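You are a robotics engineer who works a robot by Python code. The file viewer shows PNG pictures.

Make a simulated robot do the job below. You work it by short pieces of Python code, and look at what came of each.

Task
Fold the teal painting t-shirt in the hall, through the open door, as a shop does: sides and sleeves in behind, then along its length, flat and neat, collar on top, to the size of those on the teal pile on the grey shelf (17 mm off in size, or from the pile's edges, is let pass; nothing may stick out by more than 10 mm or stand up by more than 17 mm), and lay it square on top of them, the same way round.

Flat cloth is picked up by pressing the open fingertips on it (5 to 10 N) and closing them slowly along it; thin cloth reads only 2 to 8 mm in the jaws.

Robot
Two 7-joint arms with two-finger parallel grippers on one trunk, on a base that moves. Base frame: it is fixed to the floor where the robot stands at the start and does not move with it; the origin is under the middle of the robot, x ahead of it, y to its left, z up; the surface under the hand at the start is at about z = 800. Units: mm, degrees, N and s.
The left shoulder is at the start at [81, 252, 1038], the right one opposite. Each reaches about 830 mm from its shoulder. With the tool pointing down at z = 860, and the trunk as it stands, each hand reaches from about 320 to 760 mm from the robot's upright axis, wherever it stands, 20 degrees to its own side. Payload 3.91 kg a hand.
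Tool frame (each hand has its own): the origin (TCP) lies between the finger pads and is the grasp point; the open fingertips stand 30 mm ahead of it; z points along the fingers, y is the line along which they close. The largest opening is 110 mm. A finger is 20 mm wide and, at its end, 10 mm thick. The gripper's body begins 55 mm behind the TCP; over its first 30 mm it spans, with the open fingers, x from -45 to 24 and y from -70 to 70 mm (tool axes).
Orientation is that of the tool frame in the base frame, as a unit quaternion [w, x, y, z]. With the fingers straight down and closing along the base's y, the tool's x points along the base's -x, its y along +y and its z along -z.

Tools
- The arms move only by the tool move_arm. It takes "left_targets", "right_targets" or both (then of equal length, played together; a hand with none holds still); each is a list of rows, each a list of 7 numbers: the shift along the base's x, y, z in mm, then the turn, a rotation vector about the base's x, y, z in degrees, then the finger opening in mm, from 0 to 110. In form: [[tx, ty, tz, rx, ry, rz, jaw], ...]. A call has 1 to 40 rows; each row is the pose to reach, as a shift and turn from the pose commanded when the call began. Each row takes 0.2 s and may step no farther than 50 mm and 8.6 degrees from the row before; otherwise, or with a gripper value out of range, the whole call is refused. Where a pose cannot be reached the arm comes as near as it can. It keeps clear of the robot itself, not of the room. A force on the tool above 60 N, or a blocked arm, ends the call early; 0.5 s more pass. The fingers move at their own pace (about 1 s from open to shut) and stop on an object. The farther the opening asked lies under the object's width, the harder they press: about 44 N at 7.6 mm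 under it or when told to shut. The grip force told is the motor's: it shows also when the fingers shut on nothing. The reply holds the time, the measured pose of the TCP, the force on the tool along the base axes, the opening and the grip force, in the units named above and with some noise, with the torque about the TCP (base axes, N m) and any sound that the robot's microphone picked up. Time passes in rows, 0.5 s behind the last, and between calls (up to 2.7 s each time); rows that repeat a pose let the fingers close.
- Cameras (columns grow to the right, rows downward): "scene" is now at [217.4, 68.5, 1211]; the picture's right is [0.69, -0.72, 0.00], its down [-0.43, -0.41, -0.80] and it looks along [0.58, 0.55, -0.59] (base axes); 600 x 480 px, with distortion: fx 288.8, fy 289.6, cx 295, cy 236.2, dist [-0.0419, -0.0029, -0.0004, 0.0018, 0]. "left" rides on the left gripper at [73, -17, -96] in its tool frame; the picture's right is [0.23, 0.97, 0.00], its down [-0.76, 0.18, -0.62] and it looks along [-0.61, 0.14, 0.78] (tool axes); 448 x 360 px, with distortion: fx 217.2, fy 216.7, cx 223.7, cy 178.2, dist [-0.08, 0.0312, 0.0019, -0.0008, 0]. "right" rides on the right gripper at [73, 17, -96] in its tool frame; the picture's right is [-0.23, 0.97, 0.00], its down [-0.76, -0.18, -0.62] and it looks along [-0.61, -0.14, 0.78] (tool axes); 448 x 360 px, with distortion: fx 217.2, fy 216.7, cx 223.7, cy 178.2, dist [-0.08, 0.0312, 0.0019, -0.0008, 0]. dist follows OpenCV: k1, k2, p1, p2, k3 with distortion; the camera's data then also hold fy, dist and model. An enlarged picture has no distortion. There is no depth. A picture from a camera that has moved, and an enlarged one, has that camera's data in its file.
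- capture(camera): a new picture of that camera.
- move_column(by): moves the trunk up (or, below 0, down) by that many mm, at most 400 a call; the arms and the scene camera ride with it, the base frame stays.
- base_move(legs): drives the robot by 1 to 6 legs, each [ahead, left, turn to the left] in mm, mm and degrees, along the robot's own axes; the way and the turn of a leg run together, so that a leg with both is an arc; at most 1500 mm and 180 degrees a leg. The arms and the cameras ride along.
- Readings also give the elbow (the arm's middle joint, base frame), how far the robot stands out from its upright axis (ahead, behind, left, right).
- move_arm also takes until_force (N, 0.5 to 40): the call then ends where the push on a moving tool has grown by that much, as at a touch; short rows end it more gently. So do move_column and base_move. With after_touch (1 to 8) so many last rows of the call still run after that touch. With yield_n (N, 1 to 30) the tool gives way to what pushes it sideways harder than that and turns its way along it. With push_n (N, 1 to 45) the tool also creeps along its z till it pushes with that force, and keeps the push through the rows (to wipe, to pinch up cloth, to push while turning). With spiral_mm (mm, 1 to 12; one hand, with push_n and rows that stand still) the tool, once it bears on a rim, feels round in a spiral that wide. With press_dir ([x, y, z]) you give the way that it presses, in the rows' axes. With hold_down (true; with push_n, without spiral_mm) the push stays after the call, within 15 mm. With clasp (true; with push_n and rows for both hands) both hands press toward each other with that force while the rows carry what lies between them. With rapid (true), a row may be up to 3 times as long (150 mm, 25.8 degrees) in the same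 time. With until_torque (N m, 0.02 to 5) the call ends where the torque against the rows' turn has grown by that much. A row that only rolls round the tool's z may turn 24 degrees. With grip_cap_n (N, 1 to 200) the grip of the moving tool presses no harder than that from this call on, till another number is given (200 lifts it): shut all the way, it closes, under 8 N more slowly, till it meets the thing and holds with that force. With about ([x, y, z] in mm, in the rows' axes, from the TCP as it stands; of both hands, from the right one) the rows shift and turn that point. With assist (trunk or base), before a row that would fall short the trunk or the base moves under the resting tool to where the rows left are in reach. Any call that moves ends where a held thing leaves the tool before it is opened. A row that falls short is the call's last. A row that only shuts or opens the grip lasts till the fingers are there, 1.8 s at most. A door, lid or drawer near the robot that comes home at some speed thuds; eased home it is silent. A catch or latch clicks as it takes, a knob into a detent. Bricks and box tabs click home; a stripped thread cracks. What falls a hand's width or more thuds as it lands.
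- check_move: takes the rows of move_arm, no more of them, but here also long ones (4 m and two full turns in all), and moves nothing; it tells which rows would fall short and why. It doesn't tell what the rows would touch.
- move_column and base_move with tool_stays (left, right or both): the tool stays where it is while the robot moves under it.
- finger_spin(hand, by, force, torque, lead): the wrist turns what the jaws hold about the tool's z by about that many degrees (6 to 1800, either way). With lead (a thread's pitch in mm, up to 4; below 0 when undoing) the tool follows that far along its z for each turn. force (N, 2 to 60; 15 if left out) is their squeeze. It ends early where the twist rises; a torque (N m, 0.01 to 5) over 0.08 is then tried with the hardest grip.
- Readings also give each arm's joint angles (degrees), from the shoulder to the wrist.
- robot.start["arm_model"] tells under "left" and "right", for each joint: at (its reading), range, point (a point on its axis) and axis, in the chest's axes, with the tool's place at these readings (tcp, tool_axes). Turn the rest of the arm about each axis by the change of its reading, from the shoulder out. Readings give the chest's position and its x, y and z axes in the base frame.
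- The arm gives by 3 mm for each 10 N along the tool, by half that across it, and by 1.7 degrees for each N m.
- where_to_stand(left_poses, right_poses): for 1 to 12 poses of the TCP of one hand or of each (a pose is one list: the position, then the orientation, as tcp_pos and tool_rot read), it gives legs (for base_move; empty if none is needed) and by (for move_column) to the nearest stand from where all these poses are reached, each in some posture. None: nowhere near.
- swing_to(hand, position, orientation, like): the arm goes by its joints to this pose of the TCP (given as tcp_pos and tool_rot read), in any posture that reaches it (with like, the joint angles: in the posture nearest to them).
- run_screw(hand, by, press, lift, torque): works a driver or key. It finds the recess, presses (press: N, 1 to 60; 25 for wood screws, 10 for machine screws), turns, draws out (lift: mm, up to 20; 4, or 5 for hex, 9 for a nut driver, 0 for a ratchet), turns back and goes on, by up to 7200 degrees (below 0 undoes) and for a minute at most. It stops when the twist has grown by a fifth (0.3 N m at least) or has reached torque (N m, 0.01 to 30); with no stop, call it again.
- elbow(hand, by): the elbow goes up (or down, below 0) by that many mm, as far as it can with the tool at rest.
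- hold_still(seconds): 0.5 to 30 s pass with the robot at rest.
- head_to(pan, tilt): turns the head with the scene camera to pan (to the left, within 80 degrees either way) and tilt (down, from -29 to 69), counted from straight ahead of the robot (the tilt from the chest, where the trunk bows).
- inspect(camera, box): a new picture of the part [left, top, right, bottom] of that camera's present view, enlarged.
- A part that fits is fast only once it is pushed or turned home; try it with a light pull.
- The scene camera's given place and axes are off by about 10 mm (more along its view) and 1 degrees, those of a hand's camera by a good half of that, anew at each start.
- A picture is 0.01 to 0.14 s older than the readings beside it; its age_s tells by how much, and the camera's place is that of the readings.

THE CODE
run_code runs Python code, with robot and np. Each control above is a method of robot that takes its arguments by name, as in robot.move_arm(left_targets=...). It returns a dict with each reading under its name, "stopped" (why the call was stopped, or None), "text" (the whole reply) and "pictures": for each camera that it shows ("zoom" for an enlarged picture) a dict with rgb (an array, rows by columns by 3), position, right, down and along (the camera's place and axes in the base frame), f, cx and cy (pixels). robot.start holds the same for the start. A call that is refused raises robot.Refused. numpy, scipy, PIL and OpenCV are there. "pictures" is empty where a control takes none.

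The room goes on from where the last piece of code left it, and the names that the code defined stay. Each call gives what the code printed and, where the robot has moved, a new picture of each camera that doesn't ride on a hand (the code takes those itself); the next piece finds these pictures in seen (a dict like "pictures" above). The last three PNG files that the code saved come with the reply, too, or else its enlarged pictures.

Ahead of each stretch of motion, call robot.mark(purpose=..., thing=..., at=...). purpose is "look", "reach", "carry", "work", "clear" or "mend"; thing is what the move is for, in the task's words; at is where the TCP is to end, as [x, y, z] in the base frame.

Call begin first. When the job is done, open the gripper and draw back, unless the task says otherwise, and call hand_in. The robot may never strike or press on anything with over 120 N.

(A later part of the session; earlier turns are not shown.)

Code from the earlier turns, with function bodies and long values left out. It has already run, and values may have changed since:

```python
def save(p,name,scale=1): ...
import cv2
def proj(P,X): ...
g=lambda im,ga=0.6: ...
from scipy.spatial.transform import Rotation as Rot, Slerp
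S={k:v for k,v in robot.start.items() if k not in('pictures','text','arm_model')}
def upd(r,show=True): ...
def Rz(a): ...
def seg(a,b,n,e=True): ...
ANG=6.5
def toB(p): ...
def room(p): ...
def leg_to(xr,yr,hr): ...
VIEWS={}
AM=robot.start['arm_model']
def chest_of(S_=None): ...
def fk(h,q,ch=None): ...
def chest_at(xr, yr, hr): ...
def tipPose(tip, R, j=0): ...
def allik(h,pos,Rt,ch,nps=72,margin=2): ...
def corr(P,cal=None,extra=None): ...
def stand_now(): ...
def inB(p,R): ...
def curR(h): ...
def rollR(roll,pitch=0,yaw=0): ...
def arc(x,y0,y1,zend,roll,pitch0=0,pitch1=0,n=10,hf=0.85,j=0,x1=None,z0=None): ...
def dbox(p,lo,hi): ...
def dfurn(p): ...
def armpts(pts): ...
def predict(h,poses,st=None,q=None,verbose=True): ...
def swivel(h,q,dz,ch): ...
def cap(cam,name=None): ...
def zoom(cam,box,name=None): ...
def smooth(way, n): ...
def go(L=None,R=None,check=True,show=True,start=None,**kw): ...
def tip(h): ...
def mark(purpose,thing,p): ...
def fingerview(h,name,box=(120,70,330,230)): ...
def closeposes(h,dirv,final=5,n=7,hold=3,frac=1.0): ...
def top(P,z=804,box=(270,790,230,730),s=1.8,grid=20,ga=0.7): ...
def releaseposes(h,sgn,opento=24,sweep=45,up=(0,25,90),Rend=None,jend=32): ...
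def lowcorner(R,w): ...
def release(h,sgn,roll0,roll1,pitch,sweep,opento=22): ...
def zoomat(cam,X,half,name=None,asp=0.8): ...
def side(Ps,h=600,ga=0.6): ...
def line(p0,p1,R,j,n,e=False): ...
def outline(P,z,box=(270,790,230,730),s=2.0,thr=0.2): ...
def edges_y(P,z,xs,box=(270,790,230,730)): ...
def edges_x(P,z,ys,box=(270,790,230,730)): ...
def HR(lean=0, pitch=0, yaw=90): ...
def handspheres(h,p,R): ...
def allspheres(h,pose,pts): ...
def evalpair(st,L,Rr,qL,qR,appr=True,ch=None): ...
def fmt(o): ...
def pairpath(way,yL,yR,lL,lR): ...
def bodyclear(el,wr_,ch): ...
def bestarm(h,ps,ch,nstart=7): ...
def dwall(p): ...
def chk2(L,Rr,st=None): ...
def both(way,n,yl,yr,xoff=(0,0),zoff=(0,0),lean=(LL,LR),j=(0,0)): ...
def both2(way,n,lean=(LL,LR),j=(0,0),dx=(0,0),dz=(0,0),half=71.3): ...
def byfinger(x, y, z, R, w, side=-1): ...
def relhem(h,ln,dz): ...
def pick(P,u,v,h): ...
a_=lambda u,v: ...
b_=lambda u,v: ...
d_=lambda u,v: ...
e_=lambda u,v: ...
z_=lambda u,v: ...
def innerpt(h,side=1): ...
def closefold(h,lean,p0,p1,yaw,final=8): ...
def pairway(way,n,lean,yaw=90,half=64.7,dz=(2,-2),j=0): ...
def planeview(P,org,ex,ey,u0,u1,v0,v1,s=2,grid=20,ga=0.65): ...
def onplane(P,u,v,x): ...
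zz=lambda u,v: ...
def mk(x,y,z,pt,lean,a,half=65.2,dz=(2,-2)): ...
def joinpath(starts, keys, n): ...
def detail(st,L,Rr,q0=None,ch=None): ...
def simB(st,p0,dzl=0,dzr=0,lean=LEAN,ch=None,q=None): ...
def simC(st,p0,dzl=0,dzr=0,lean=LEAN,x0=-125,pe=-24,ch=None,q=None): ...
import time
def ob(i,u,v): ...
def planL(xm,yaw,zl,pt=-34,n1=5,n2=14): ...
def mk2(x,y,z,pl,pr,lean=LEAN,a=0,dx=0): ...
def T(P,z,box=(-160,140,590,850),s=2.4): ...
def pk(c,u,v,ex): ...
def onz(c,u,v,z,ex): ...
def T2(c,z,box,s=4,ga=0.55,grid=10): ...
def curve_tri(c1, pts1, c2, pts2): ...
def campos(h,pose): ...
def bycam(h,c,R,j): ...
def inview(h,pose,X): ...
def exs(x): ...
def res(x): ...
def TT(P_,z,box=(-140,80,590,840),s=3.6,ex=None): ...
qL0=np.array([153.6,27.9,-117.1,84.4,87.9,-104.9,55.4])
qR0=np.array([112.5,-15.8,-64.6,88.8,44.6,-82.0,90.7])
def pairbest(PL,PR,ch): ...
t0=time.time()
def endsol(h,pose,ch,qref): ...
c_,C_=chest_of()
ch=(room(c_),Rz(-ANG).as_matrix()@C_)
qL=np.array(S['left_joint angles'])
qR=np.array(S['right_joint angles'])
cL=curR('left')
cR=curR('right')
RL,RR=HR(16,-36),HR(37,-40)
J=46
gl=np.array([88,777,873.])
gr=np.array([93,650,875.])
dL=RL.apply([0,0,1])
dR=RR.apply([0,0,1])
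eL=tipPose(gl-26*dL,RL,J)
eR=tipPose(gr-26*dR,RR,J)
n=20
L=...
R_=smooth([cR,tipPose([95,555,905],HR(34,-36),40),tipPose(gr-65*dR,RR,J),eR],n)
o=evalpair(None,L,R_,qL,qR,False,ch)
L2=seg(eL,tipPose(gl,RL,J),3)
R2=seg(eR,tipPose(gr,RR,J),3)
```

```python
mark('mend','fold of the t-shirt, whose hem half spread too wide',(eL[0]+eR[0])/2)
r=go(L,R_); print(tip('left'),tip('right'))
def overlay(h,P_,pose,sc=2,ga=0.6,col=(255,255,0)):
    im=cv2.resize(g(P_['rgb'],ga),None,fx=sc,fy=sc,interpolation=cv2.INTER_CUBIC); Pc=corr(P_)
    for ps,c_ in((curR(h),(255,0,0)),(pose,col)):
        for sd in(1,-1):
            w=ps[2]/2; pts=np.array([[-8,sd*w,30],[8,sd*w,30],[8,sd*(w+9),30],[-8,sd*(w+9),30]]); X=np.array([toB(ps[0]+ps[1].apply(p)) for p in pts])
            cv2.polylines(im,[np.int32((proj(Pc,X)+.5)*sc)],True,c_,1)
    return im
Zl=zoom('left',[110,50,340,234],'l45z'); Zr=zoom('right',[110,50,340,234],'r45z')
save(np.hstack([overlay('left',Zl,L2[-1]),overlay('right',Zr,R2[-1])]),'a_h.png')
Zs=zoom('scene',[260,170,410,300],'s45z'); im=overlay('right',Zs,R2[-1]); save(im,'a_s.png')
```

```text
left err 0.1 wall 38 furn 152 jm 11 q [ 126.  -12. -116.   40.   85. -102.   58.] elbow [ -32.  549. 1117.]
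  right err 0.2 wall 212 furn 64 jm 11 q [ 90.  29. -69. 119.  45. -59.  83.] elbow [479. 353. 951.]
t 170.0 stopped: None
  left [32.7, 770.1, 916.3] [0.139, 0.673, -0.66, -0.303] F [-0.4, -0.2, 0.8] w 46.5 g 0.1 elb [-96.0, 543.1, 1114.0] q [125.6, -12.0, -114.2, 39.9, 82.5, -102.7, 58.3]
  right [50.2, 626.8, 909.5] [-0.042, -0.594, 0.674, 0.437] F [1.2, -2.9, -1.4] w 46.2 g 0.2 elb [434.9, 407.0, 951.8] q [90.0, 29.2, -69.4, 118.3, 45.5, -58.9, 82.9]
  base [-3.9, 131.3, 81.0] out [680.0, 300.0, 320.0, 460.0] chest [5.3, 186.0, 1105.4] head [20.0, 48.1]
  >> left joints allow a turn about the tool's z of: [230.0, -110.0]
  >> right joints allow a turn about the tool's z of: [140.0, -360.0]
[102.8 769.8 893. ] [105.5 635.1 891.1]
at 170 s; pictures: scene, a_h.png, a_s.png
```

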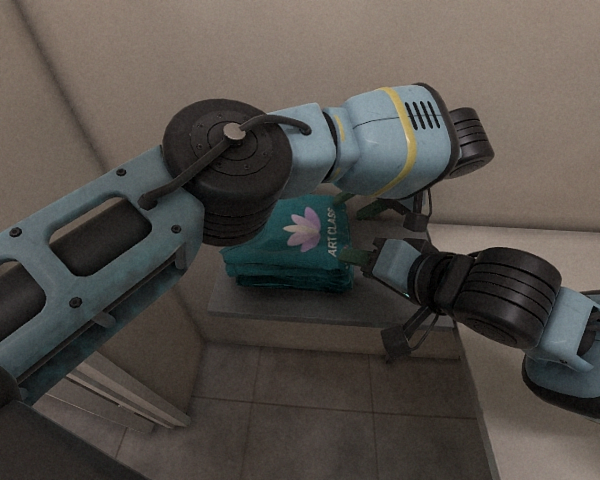

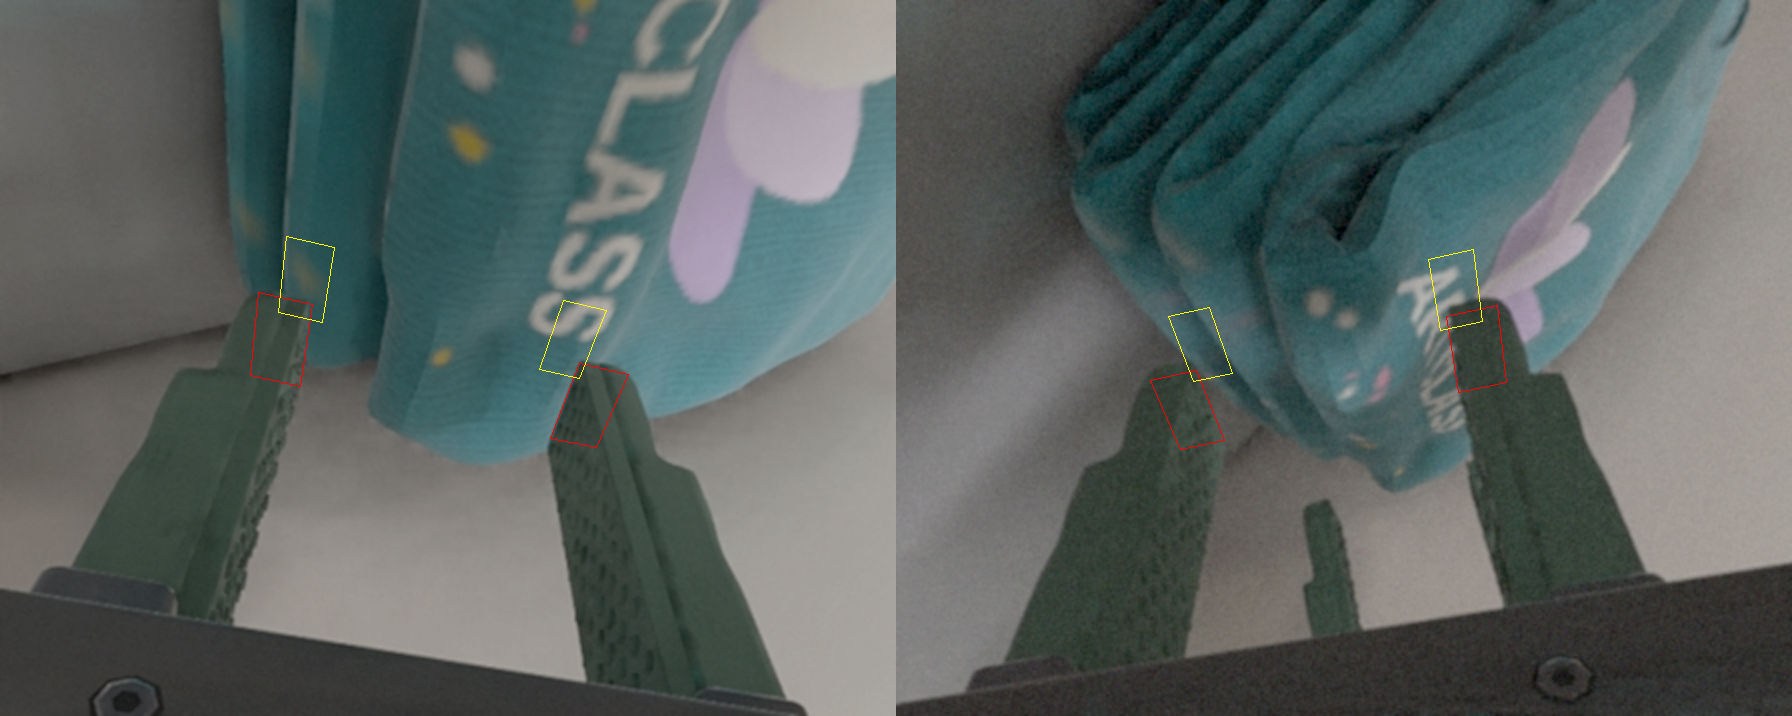

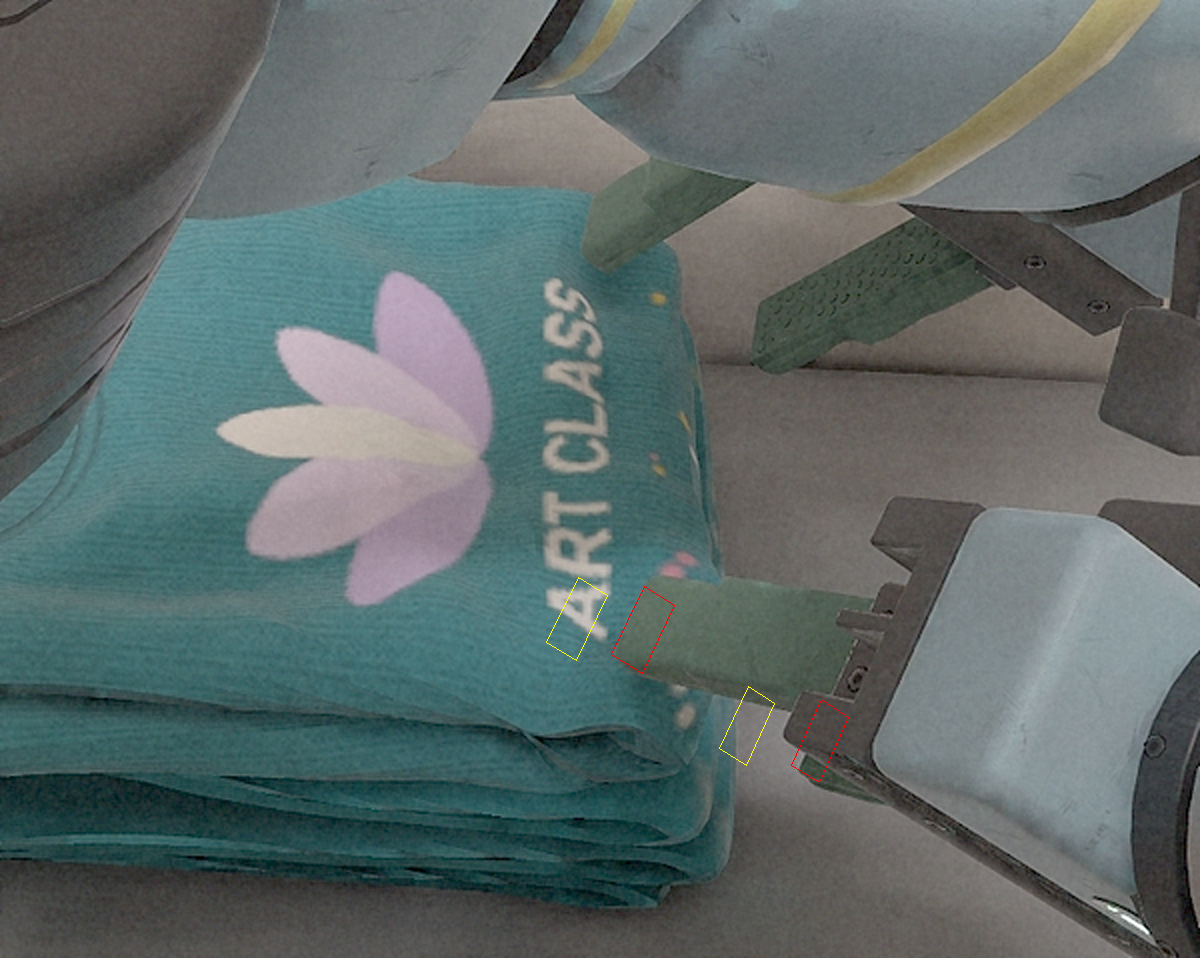

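```python
L2=seg(eL,tipPose(gl,RL,J),3)+[tipPose(gl+[-1,0,0.5],RL,30),tipPose(gl+[-1.5,0,1],RL,14),tipPose(gl+[-1.5,0,1],RL,0),tipPose(gl+[-1.5,0,1],RL,0)]
R2=seg(eR,tipPose(gr,RR,J),3)+[tipPose(gr+[-1,0,0.5],RR,30),tipPose(gr+[-1.5,0,1],RR,14),tipPose(gr+[-1.5,0,1],RR,0),tipPose(gr+[-1.5,0,1],RR,0)]
mark('mend','fold of the t-shirt',(L2[-1][0]+R2[-1][0])/2)
r=go(L2,R2,grip_cap_n=18); print(tip('left'),tip('right'))
Zl=zoom('left',[110,50,340,234],'l46z'); Zr=zoom('right',[110,50,340,234],'r46z'); save(side([Zl,Zr],716),'a_h.png')
Zs=zoom('scene',[215,180,385,310],'s46z'); save(g(Zs['rgb'],0.55),'a_s.png',2)
```

```text
left err 0.1 wall 51 furn 131 jm 12 q [ 124.   -9. -115.   43.   82. -101.   60.] elbow [ -48.  559. 1107.]
  right err 0.2 wall 239 furn 57 jm 27 q [ 89.  26. -71. 114.  44. -57.  82.] elbow [463. 363. 944.]
t 177.4 stopped: None
  left [16.0, 776.2, 897.6] [0.142, 0.675, -0.658, -0.303] F [0.0, -0.3, 0.7] w 4.9 g 19.6 elb [-106.0, 548.0, 1110.1] q [124.9, -10.1, -117.4, 41.7, 84.3, -100.1, 59.1]
  right [34.9, 639.4, 894.4] [-0.045, -0.593, 0.673, 0.44] F [0.8, -3.0, -1.0] w 5.9 g 20.0 elb [420.0, 411.8, 943.1] q [88.8, 26.2, -70.3, 114.0, 43.6, -56.8, 81.9]
  base [-3.9, 131.3, 81.0] out [680.0, 300.0, 320.0, 440.0] chest [5.1, 185.9, 1106.2] head [20.0, 48.1]
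  >> left joints allow a turn about the tool's z of: [230.0, -110.0]
  >> right joints allow a turn about the tool's z of: [140.0, -360.0]
[ 86.7 777.6 874.3] [ 91.5 649.4 876.1]
at 177 s; pictures: scene, a_h.png, a_s.png
```

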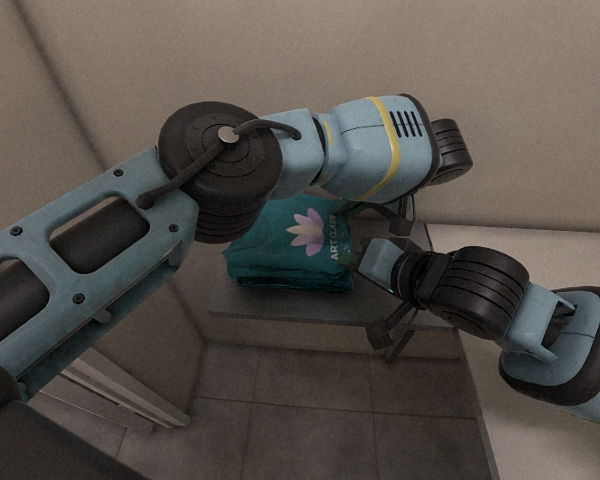

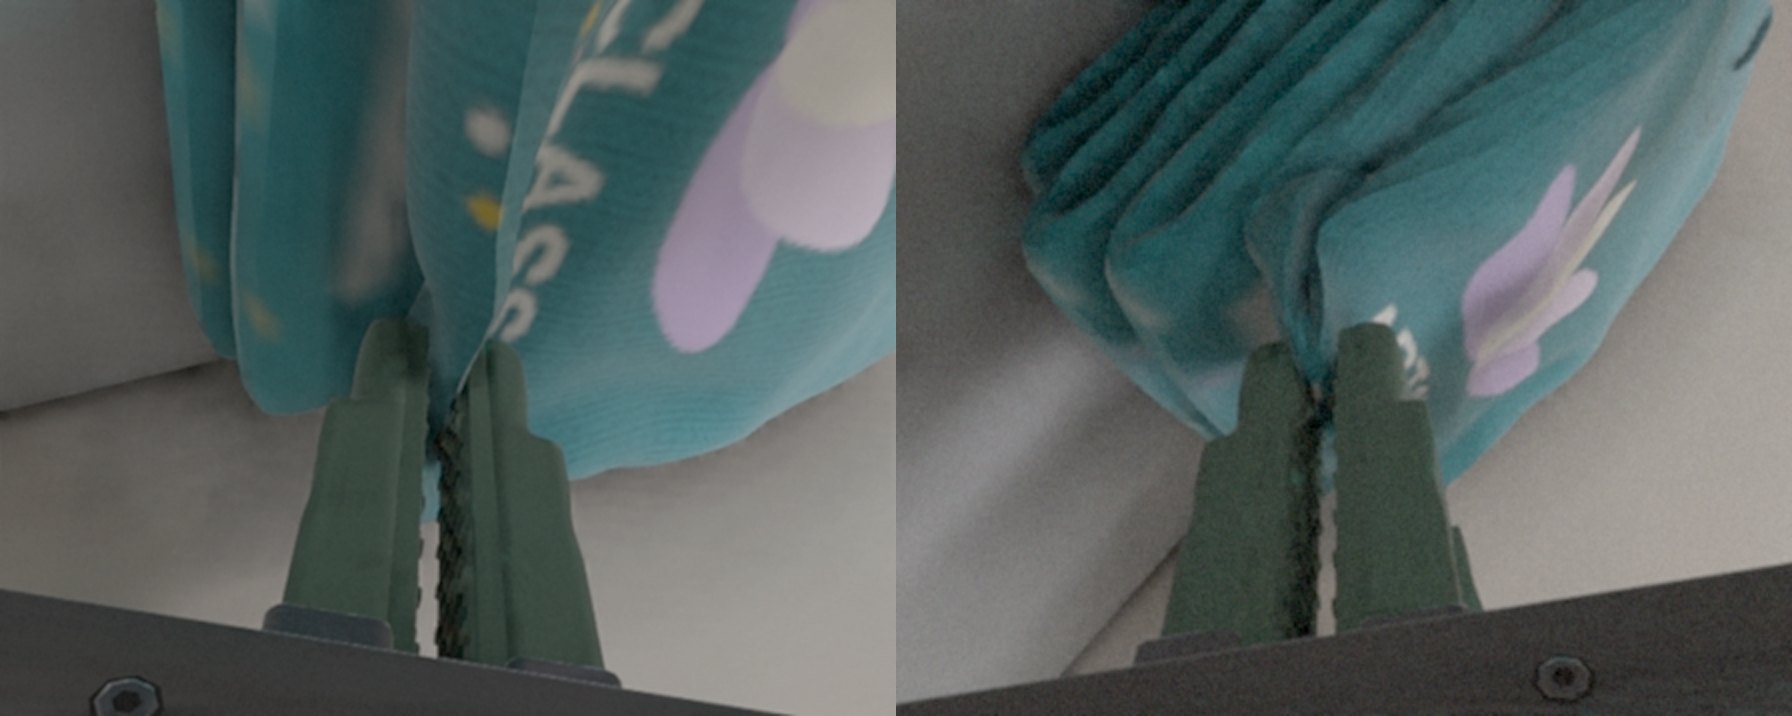

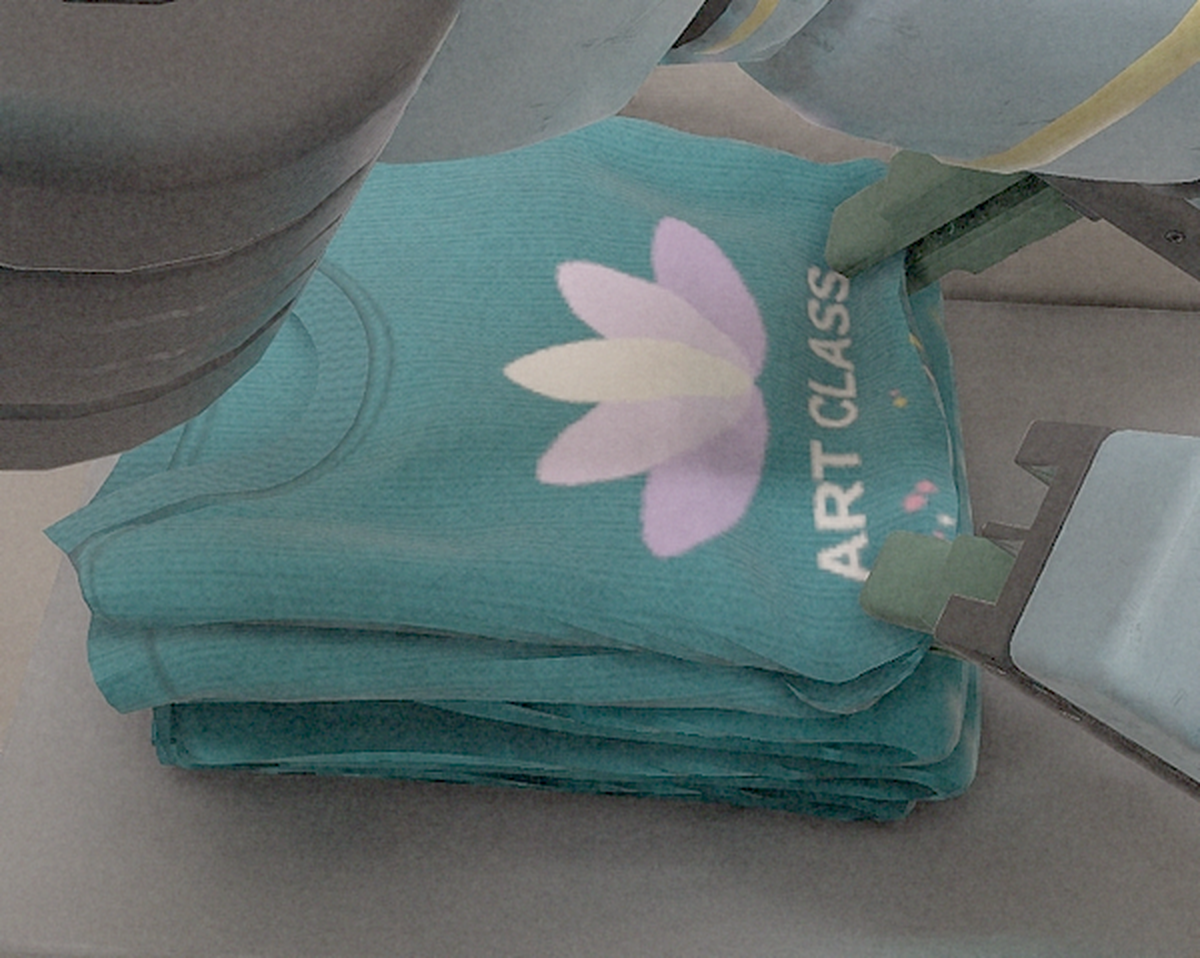

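```python
c_,C_=chest_of(); ch=(room(c_),Rz(-ANG).as_matrix()@C_)
qL=np.array(S['left_joint angles']); qR=np.array(S['right_joint angles'])
starts=[(s[0],s[1],0) for s in (curR('left'),curR('right'))]
HS=64.2
def mk3(x,y,z,pl,pr,lean,a=0,dz=(0,0),half=None):
    return [mk(x,y,z,pl,lean,a,half or HS,dz)[0],mk(x,y,z,pr,lean,a,half or HS,dz)[1]]
UP=joinpath(starts,[mk3(72,713,925,-32,-35,(16,37)),mk3(25,712,1005,-25,-26,(15,36)),mk3(5,706,1065,-18,-18,(14,35),10),mk3(38,672,1105,-4,-4,(10,31),45)],16)
o=evalpair(None,UP[0],UP[1],qL,qR,False,ch); print(fmt(o),np.round(o['left']['q']),np.round(o['right']['q'])); print(chk2(*UP))
qLc,qRc=o['left']['q'],o['right']['q']
def simT(st,YT,x1=585,x2=368,dz=0,verbose=False):
    ch=chest_at(*st); ch=(ch[0]+[0,0,dz],ch[1]); s=[]
    for h,q in(('left',qLc),('right',qRc)):
        p,R,_,_=fk(h,q,ch); s.append((p,Rot.from_matrix(R),0))
    ln=(8,29)
    A=joinpath(s,[mk3(x1-5,YT,1050,10,10,ln),mk3(x1,YT,1000,15,15,ln)],6)
    B=joinpath([A[0][-1],A[1][-1]],[mk3(x1-45,YT,962,20,20,ln),mk3((x1+x2)/2,YT,900,25,25,ln),mk3(x2,YT,818,30,30,ln)],8)
    C=joinpath([B[0][-1],B[1][-1]],[mk3(x2-15,YT,860,25,25,ln),mk3(x1-60,YT,870,-10,-10,(0,20)),mk3(x1-25,YT,806,-20,-20,(0,20))],10)
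    o=evalpair(st,A[0]+B[0]+C[0],A[1]+B[1]+C[1],qLc,qRc,False,ch)
    return np.round((s[0][0]+s[1][0])/2),o,(A,B,C),ch
for st in[(45,122,23),(30,130,15),(30,150,10),(20,170,5),(35,190,10)]:
    for YT in(330,380,430):
        m,o,_,_=simT(st,YT); print(st,YT,m,fmt(o),np.round(o['left']['q']),np.round(o['right']['q']))
```

```text
l err 0 jm 6 wall 28 furn 147 body 139 | r err 0 jm 23 wall 170 furn 65 body 105 | pair 6 [ 151.   23. -100.   75.  109. -107.  110.] [123.  12. -58.  95.  87. -92.  23.]
every row is in reach
(45, 122, 23) 330 [ 486.  428. 1132.] l err 9 jm 1 wall 89 furn 94 body 70 | r err 5 jm 1 wall 93 furn 47 body 16 | pair 10 [ 110.   -4.  -86.   36.   87. -104.  108.] [ 90.  27. -60.  86.  86. -87. -12.]
(45, 122, 23) 380 [ 486.  428. 1132.] l err 8 jm 1 wall 65 furn 132 body 87 | r err 0 jm 9 wall 93 furn 67 body 30 | pair 10 [ 115.   -1. -101.   34.  100. -100.  102.] [ 94.  19. -64.  77.  86. -85. -13.]
(45, 122, 23) 430 [ 486.  428. 1132.] l err 0 jm 1 wall 50 furn 132 body 108 | r err 0 jm 16 wall 93 furn 85 body 47 | pair 10 [ 117.   -1. -112.   27.  110.  -98.   93.] [ 97.  11. -66.  66.  86. -83. -15.]
(30, 130, 15) 330 [ 509.  372. 1132.] l err 26 jm 1 wall 89 furn 92 body 77 | r err 0 jm 5 wall 93 furn 55 body 29 | pair 9 [ 109.    9.  -82.   50.   86. -105.  116.] [ 95.  15. -65.  72.  88. -88. -21.]
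(30, 130, 15) 380 [ 509.  372. 1132.] l err 27 jm 1 wall 60 furn 126 body 95 | r err 0 jm 14 wall 93 furn 73 body 40 | pair 9 [ 120.   12. -110.   49.  110.  -94.  109.] [ 98.   7. -67.  61.  87. -86. -22.]
(30, 130, 15) 430 [ 509.  372. 1132.] l err 18 jm 1 wall 38 furn 129 body 122 | r err 0 jm 19 wall 93 furn 89 body 51 | pair 9 [ 118.   16. -106.   45.  105.  -96.  103.] [101.  -4. -68.  47.  88. -84. -26.]
(30, 150, 10) 330 [ 529.  349. 1132.] l err 42 jm 1 wall 89 furn 78 body 77 | r err 0 jm 5 wall 93 furn 53 body 27 | pair 9 [ 103.   16.  -73.   61.   81. -109.  124.] [ 97.  10. -67.  67.  88. -88. -25.]
(30, 150, 10) 380 [ 529.  349. 1132.] l err 47 jm 1 wall 52 furn 119 body 97 | r err 0 jm 14 wall 93 furn 72 body 35 | pair 9 [ 121.   21. -109.   60.  110.  -92.  117.] [ 99.   2. -69.  57.  88. -87. -26.]
(30, 150, 10) 430 [ 529.  349. 1132.] l err 42 jm 1 wall 23 furn 122 body 122 | r err 0 jm 14 wall 93 furn 88 body 42 | pair 9 [ 113.   26.  -91.   58.   94. -101.  113.] [102.  -9. -70.  41.  89. -85. -31.]
(20, 170, 5) 330 [ 534.  325. 1132.] l err 51 jm 1 wall 89 furn 45 body 81 | r err 0 jm 6 wall 93 furn 52 body 36 | pair 8 [ 100.   21.  -66.   65.   78. -112.  127.] [ 99.   4. -69.  58.  89. -89. -31.]
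(20, 170, 5) 380 [ 534.  325. 1132.] l err 57 jm 1 wall 43 furn 104 body 97 | r err 0 jm 15 wall 93 furn 71 body 40 | pair 8 [113.  28. -93.  66.  98. -99. 123.] [102.  -5. -70.  46.  89. -88. -34.]
(20, 170, 5) 430 [ 534.  325. 1132.] l err 55 jm 1 wall 13 furn 118 body 125 | r err 0 jm 3 wall 93 furn 88 body 44 | pair 8 [ 107.   32.  -81.   64.   88. -105.  117.] [106. -20. -70.  23.  90. -86. -42.]
(35, 190, 10) 330 [ 534.  389. 1132.] l err 44 jm 1 wall 86 furn 35 body 70 | r err 14 jm 1 wall 93 furn 38 body 26 | pair 9 [ 101.   12.  -69.   62.   78. -111.  128.] [ 94.  17. -64.  75.  88. -90. -24.]
(35, 190, 10) 380 [ 534.  389. 1132.] l err 48 jm 1 wall 43 furn 88 body 80 | r err 0 jm 6 wall 93 furn 57 body 25 | pair 9 [ 105.   19.  -77.   63.   85. -107.  124.] [ 97.   9. -67.  67.  88. -88. -24.]
(35, 190, 10) 430 [ 534.  389. 1132.] l err 51 jm 1 wall 6 furn 120 body 101 | r err 0 jm 16 wall 93 furn 76 body 32 | pair 9 [ 126.   21. -119.   62.  117.  -87.  115.] [100.   0. -69.  56.  88. -86. -26.]
at 177 s; pictures: scene
```

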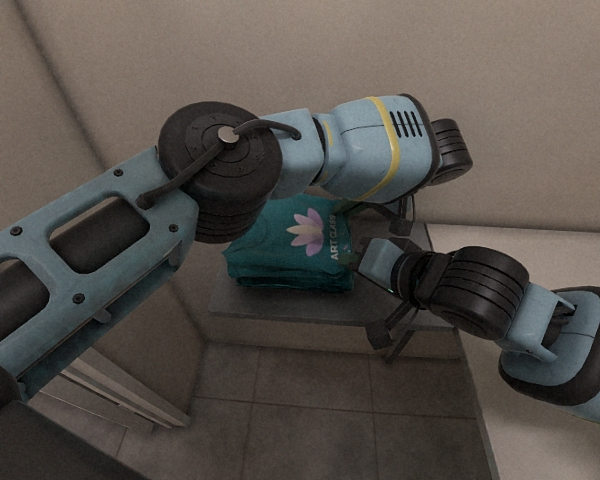

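```python
mark('mend','t-shirt, back to the table to tighten its hem',(UP[0][-1][0]+UP[1][-1][0])/2)
r=go(UP[0],UP[1]); print(tip('left'),tip('right'))
Zs=zoom('scene',[195,170,445,345],'pile_s47'); save(np.hstack([g(VIEWS['pile_s35']['rgb'],0.55),g(Zs['rgb'],0.55)]),'a_s.png',1.5)
Pl=cap('left','l47'); Pr=cap('right','r47'); save(side([Pl,Pr],600),'a_h.png')
qLc=np.array(S['left_joint angles']); qRc=np.array(S['right_joint angles'])
for st in[(45,122,23),(42,125,27)]:
  for x1,x2 in[(585,368),(600,385)]:
    m,o,(A,B,C),ch_=simT(st,430,x1,x2); print(st,x2,fmt(o)); print('   ',chk2(A[0]+B[0]+C[0],A[1]+B[1]+C[1],st))
```

```text
left err 0.1 wall 38 furn 147 jm 6 q [ 151.   23. -100.   75.  109. -107.  110.] elbow [-237.  561. 1255.]
  right err 0.1 wall 211 furn 65 jm 23 q [123.  12. -58.  95.  87. -92.  23.] elbow [ 406.  438. 1129.]
t 181.2 stopped: None
  left [-83.5, 710.2, 1134.8] [0.006, 0.939, -0.332, -0.095] F [-0.1, -0.3, -0.3] w 4.9 g 19.3 elb [-298.1, 531.0, 1255.0] q [151.1, 22.8, -99.9, 74.8, 108.7, -107.5, 110.1]
  right [25.0, 624.2, 1131.0] [-0.057, 0.906, -0.327, -0.264] F [0.4, -1.6, -0.8] w 5.2 g 18.2 elb [353.0, 482.3, 1126.9] q [123.0, 12.2, -58.1, 95.0, 86.9, -92.0, 23.2]
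  base [-3.9, 131.3, 81.0] out [620.0, 300.0, 430.0, 370.0] chest [5.0, 186.1, 1105.5] head [20.0, 48.1]
  >> left joints allow a turn about the tool's z of: [280.0, -60.0]
  >> right joints allow a turn about the tool's z of: [150.0, -190.0]
[  -7.8  717.2 1105.3] [  83.3  627.1 1105.4]
(45, 122, 23) 368 l err 0 jm 1 wall 50 furn 132 body 108 | r err 0 jm 16 wall 93 furn 84 body 47 | pair 10
    every row is in reach
(45, 122, 23) 385 l err 8 jm 5 wall 54 furn 130 body 119 | r err 0 jm 18 wall 78 furn 83 body 60 | pair 10
    left hand would fall short: row 24 (row 24: the arm is stretched; short by 9.0 mm and 1.0 degrees; the last pose is in reach with the trunk moved by -50.0 mm; with assist the robot looks for a place from which the rows are in reach)
(42, 125, 27) 368 l err 13 jm 5 wall 56 furn 132 body 115 | r err 0 jm 13 wall 93 furn 77 body 50 | pair 10
    left hand would fall short: row 24 (row 24: the arm is stretched; short by 17.0 mm and 2.0 degrees; the last pose is in reach with the trunk moved by -50.0 mm; with assist the robot looks for a place from which the rows are in reach)
(42, 125, 27) 385 l err 26 jm 2 wall 61 furn 130 body 122 | r err 0 jm 15 wall 78 furn 76 body 63 | pair 10
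    left hand would fall short: row 23, 24 (row 23: the arm is stretched; short by 11.0 mm and 1.0 degrees; the last pose is in reach with the trunk moved by -150.0 mm; with assist the robot looks for a place from which the rows are in reach)
at 182 s; pictures: scene, a_s.png, a_h.png
```

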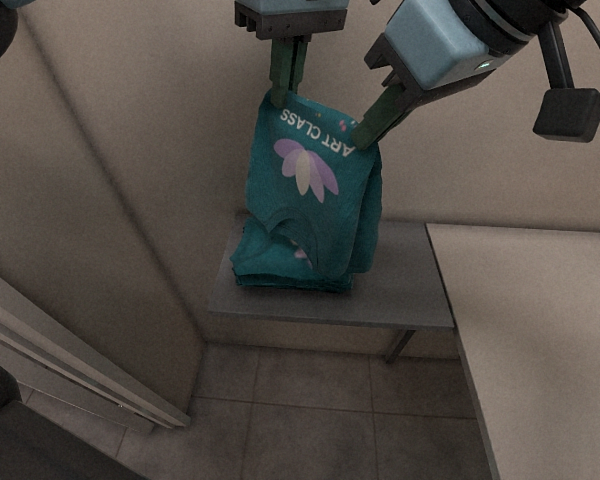

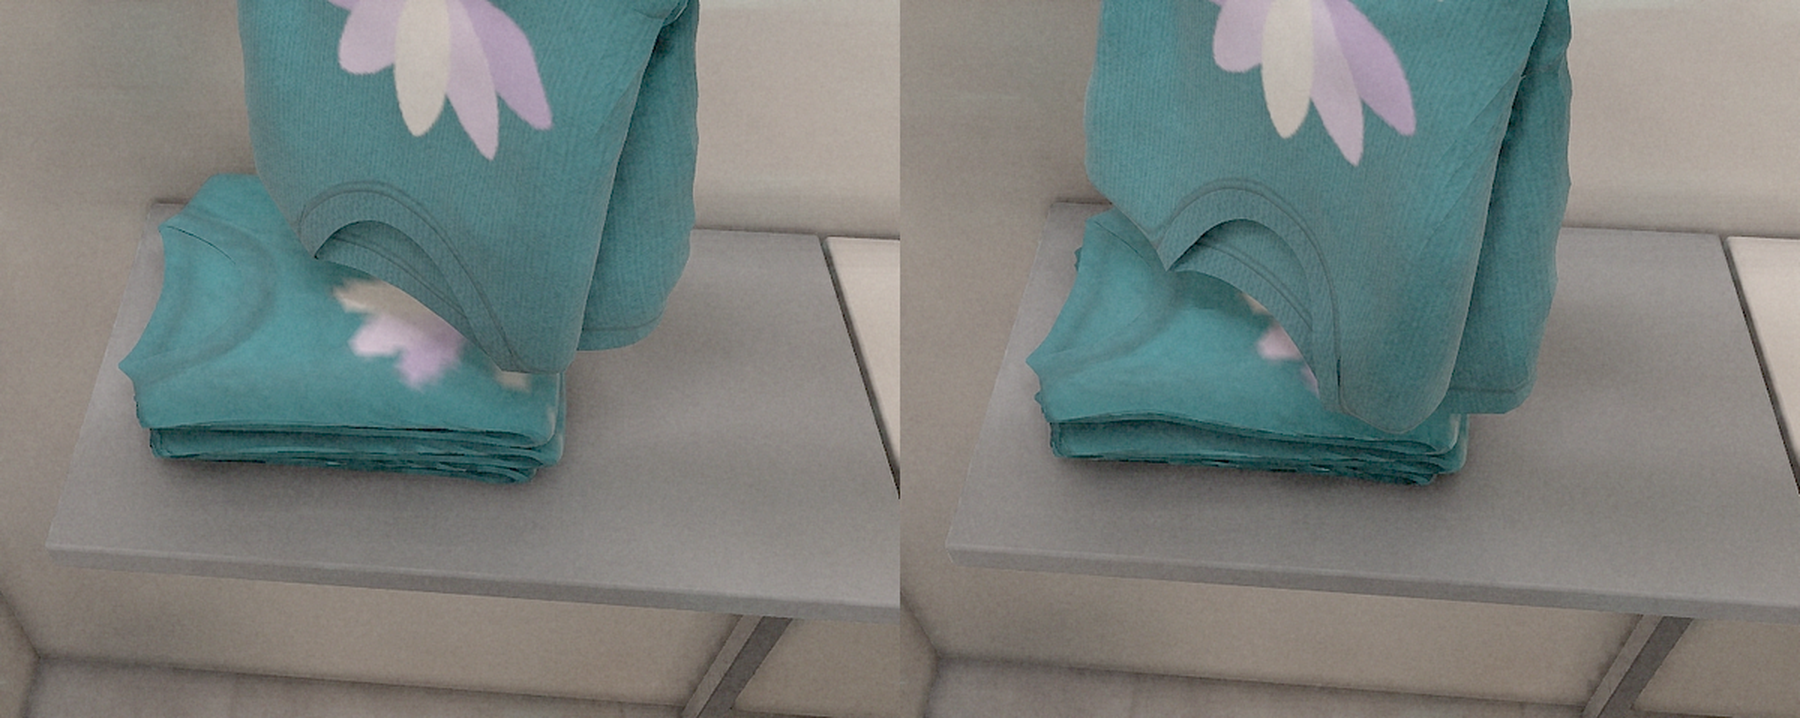

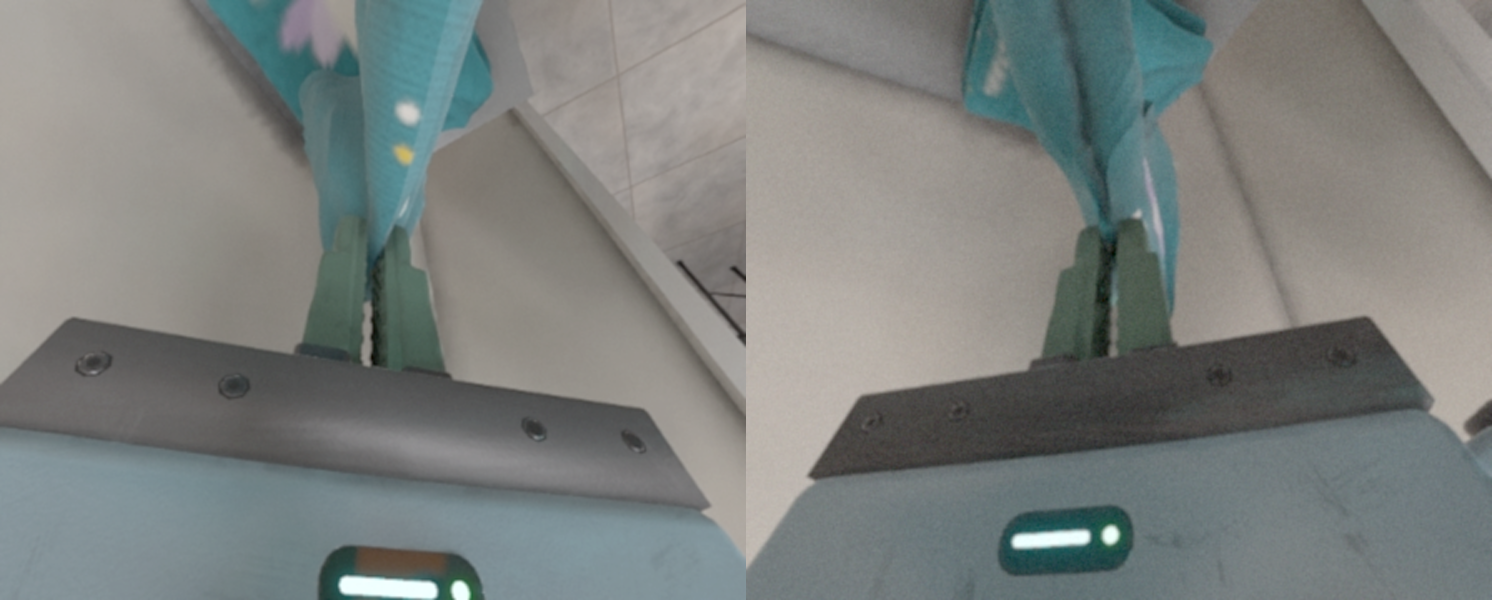

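```python
st=(45,122,23.5)
mark('mend','t-shirt, back to the table to tighten its hem',[486,428,1132])
r=upd(robot.base_move(legs=[leg_to(*st)])); STAND=9
print(stand_now(), tip('left'), tip('right'))
Zs=zoom('scene',[215,70,415,290],'s48z'); save(g(Zs['rgb'],0.6),'a_s.png',2)
Pl=cap('left','l48'); Pr=cap('right','r48'); save(side([Pl,Pr],600),'a_h.png')
```

```text
t 185.1 stopped: None
  left [444.2, 539.7, 1133.9] [0.042, -0.695, 0.713, 0.085] F [-0.2, -0.3, -0.3] w 4.9 g 19.6 elb [169.8, 603.0, 1255.0] q [151.1, 23.2, -99.8, 75.5, 108.5, -107.0, 110.6]
  right [441.1, 401.2, 1130.5] [0.169, -0.666, 0.695, 0.211] F [-1.1, -1.5, -0.7] w 5.2 g 18.0 elb [527.0, 53.0, 1127.1] q [122.9, 12.2, -58.1, 95.1, 86.9, -91.9, 23.2]
  base [31.0, 122.7, 28.0] out [620.0, 300.0, 430.0, 370.0] chest [80.5, 152.0, 1105.3] head [20.0, 48.1]
(np.float64(44.690761855296365), np.float64(118.40196706471218), 21.5) [ 501.3  491.5 1104.4] [ 484.1  364.3 1104.9]
at 186 s; pictures: scene, a_s.png, a_h.png
```

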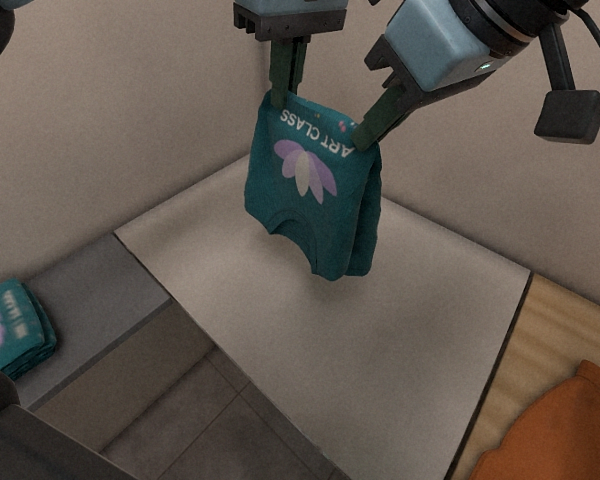

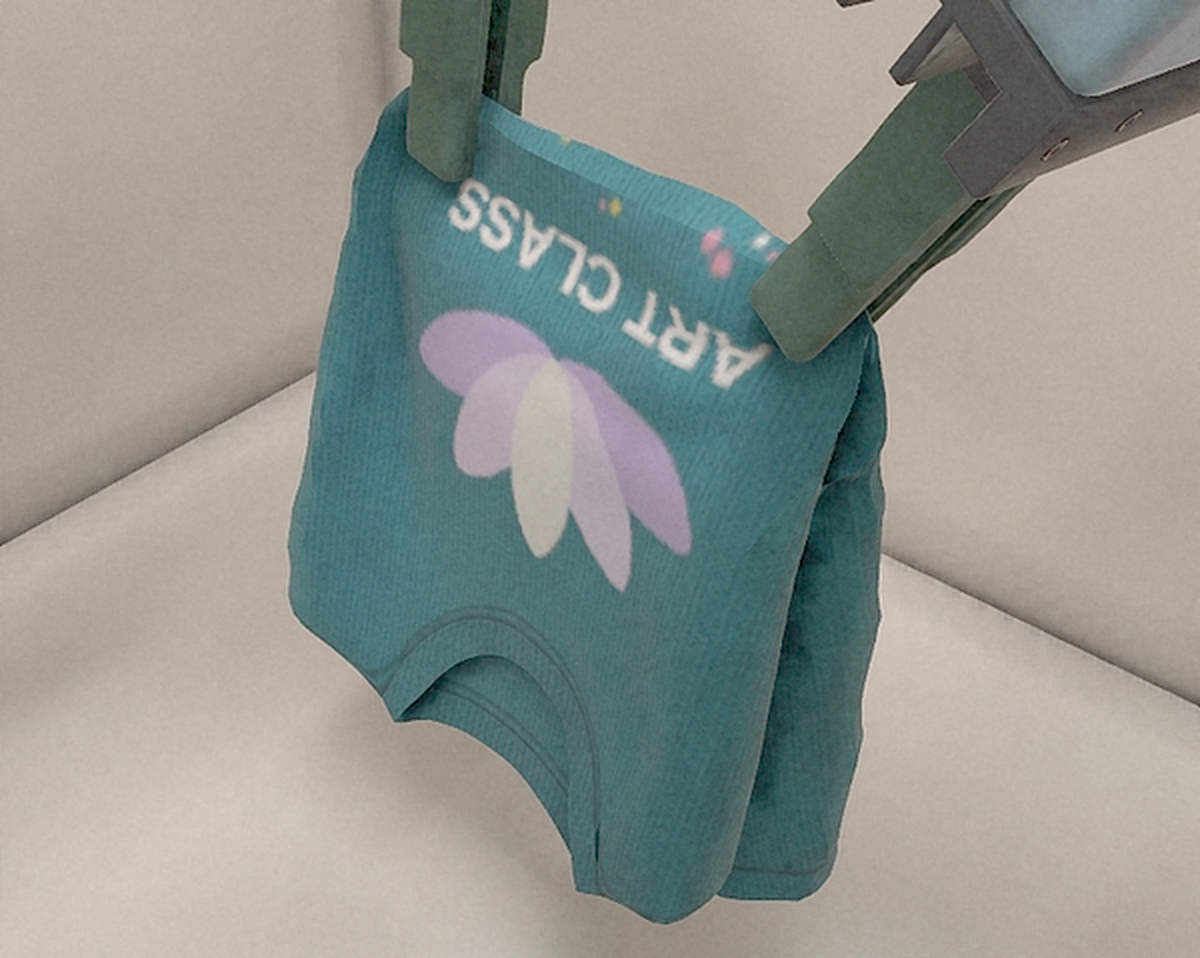

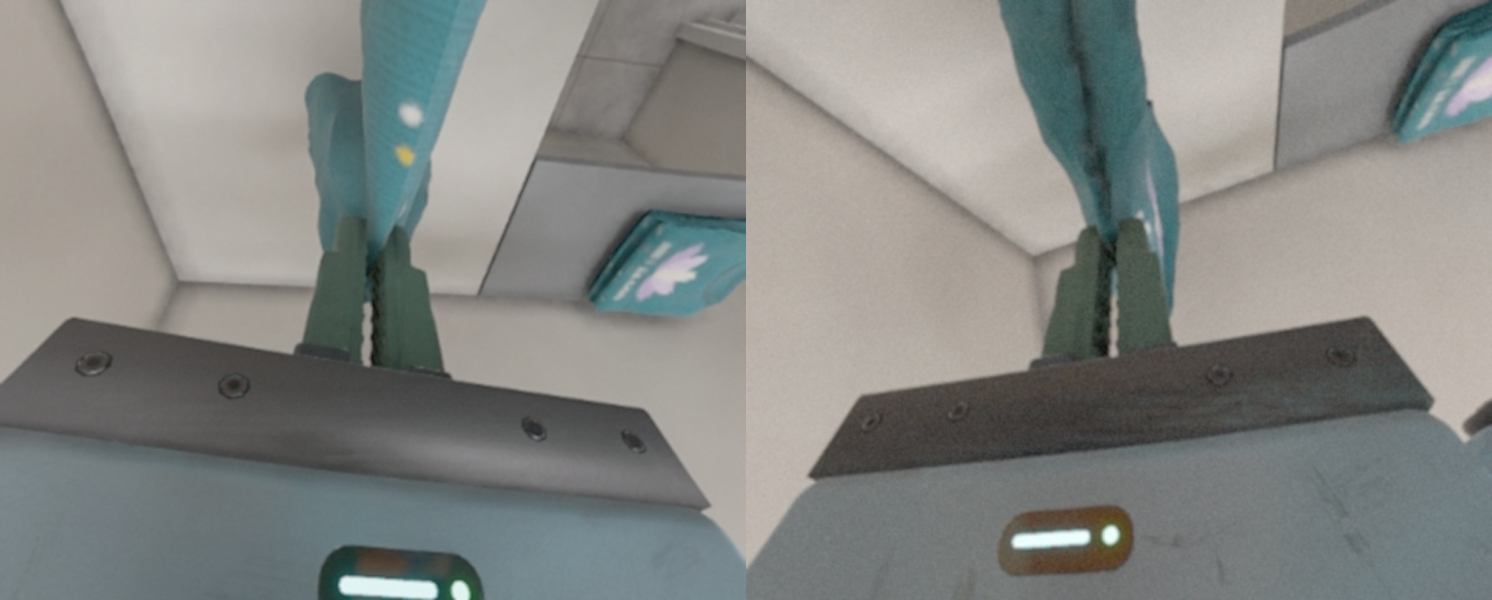

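```python
def state():
    global ch,qL,qR,cL,cR,starts
    c_,C_=chest_of(); ch=(room(c_),Rz(-ANG).as_matrix()@C_)
    qL=np.array(S['left_joint angles']); qR=np.array(S['right_joint angles']); cL=curR('left'); cR=curR('right'); starts=[(s[0],s[1],0) for s in(cL,cR)]
state(); YT=425; ln=(8,29)
A=joinpath(starts,[mk3(590,YT,1065,8,8,ln),mk3(622,YT,1010,14,14,ln)],7)
B=joinpath([A[0][-1],A[1][-1]],[mk3(608,YT,994,16,16,ln),mk3(570,YT,975,19,19,ln),mk3(500,YT,925,24,24,ln),mk3(420,YT,860,29,29,ln),mk3(380,YT,821,32,32,ln)],13)
o=evalpair(None,A[0]+B[0],A[1]+B[1],qL,qR,False,ch); print(fmt(o)); t=chk2(A[0]+B[0],A[1]+B[1]); print(t)
assert 'every row' in t
mark('mend','t-shirt, laid hem half up on the table',(B[0][-1][0]+B[1][-1][0])/2)
r=go(A[0]+B[0],A[1]+B[1]); print(tip('left'),tip('right'))
Zs=zoomat('scene',[480,YT,810],95,'s49z'); save(g(Zs['rgb'],0.6),'a_s.png',2)
Pl=cap('left','l49'); Pr=cap('right','r49'); save(side([Pl,Pr],600),'a_h.png')
```

```text
l err 0 jm 3 wall 53 furn 130 body 128 | r err 0 jm 20 wall 117 furn 86 body 74 | pair 10
every row is in reach
  left err 0.0 wall 53 furn 130 jm 3 q [ 128.   57. -121.  141.   39.  -69.  168.] elbow [ 109.  704. 1109.]
  right err 0.0 wall 148 furn 86 jm 20 q [ 99.   4. -97. 122.  26. -95.  38.] elbow [494.  34. 974.]
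t 191.2 stopped: None
  left [306.6, 522.5, 846.4] [-0.249, 0.728, -0.625, 0.133] F [0.3, -0.2, 0.7] w 4.9 g 19.3 elb [20.0, 713.2, 1087.1] q [121.0, 59.3, -112.3, 141.2, 39.3, -71.6, 164.1]
  right [324.8, 385.0, 843.7] [-0.359, 0.741, -0.567, -0.002] F [-1.2, -0.9, -0.9] w 5.2 g 17.6 elb [485.9, 88.0, 970.9] q [98.9, 4.4, -96.3, 121.8, 25.7, -95.3, 36.8]
  base [31.0, 122.6, 27.9] out [460.0, 300.0, 600.0, 320.0] chest [80.6, 151.8, 1105.4] head [20.0, 48.1]
  >> left joints allow a turn about the tool's z of: [350.0, -10.0]
  >> right joints allow a turn about the tool's z of: [180.0, -130.0]
[379.5 488.6 821.2] [380.2 360.3 821.4]
at 191 s; pictures: scene, a_s.png, a_h.png
```

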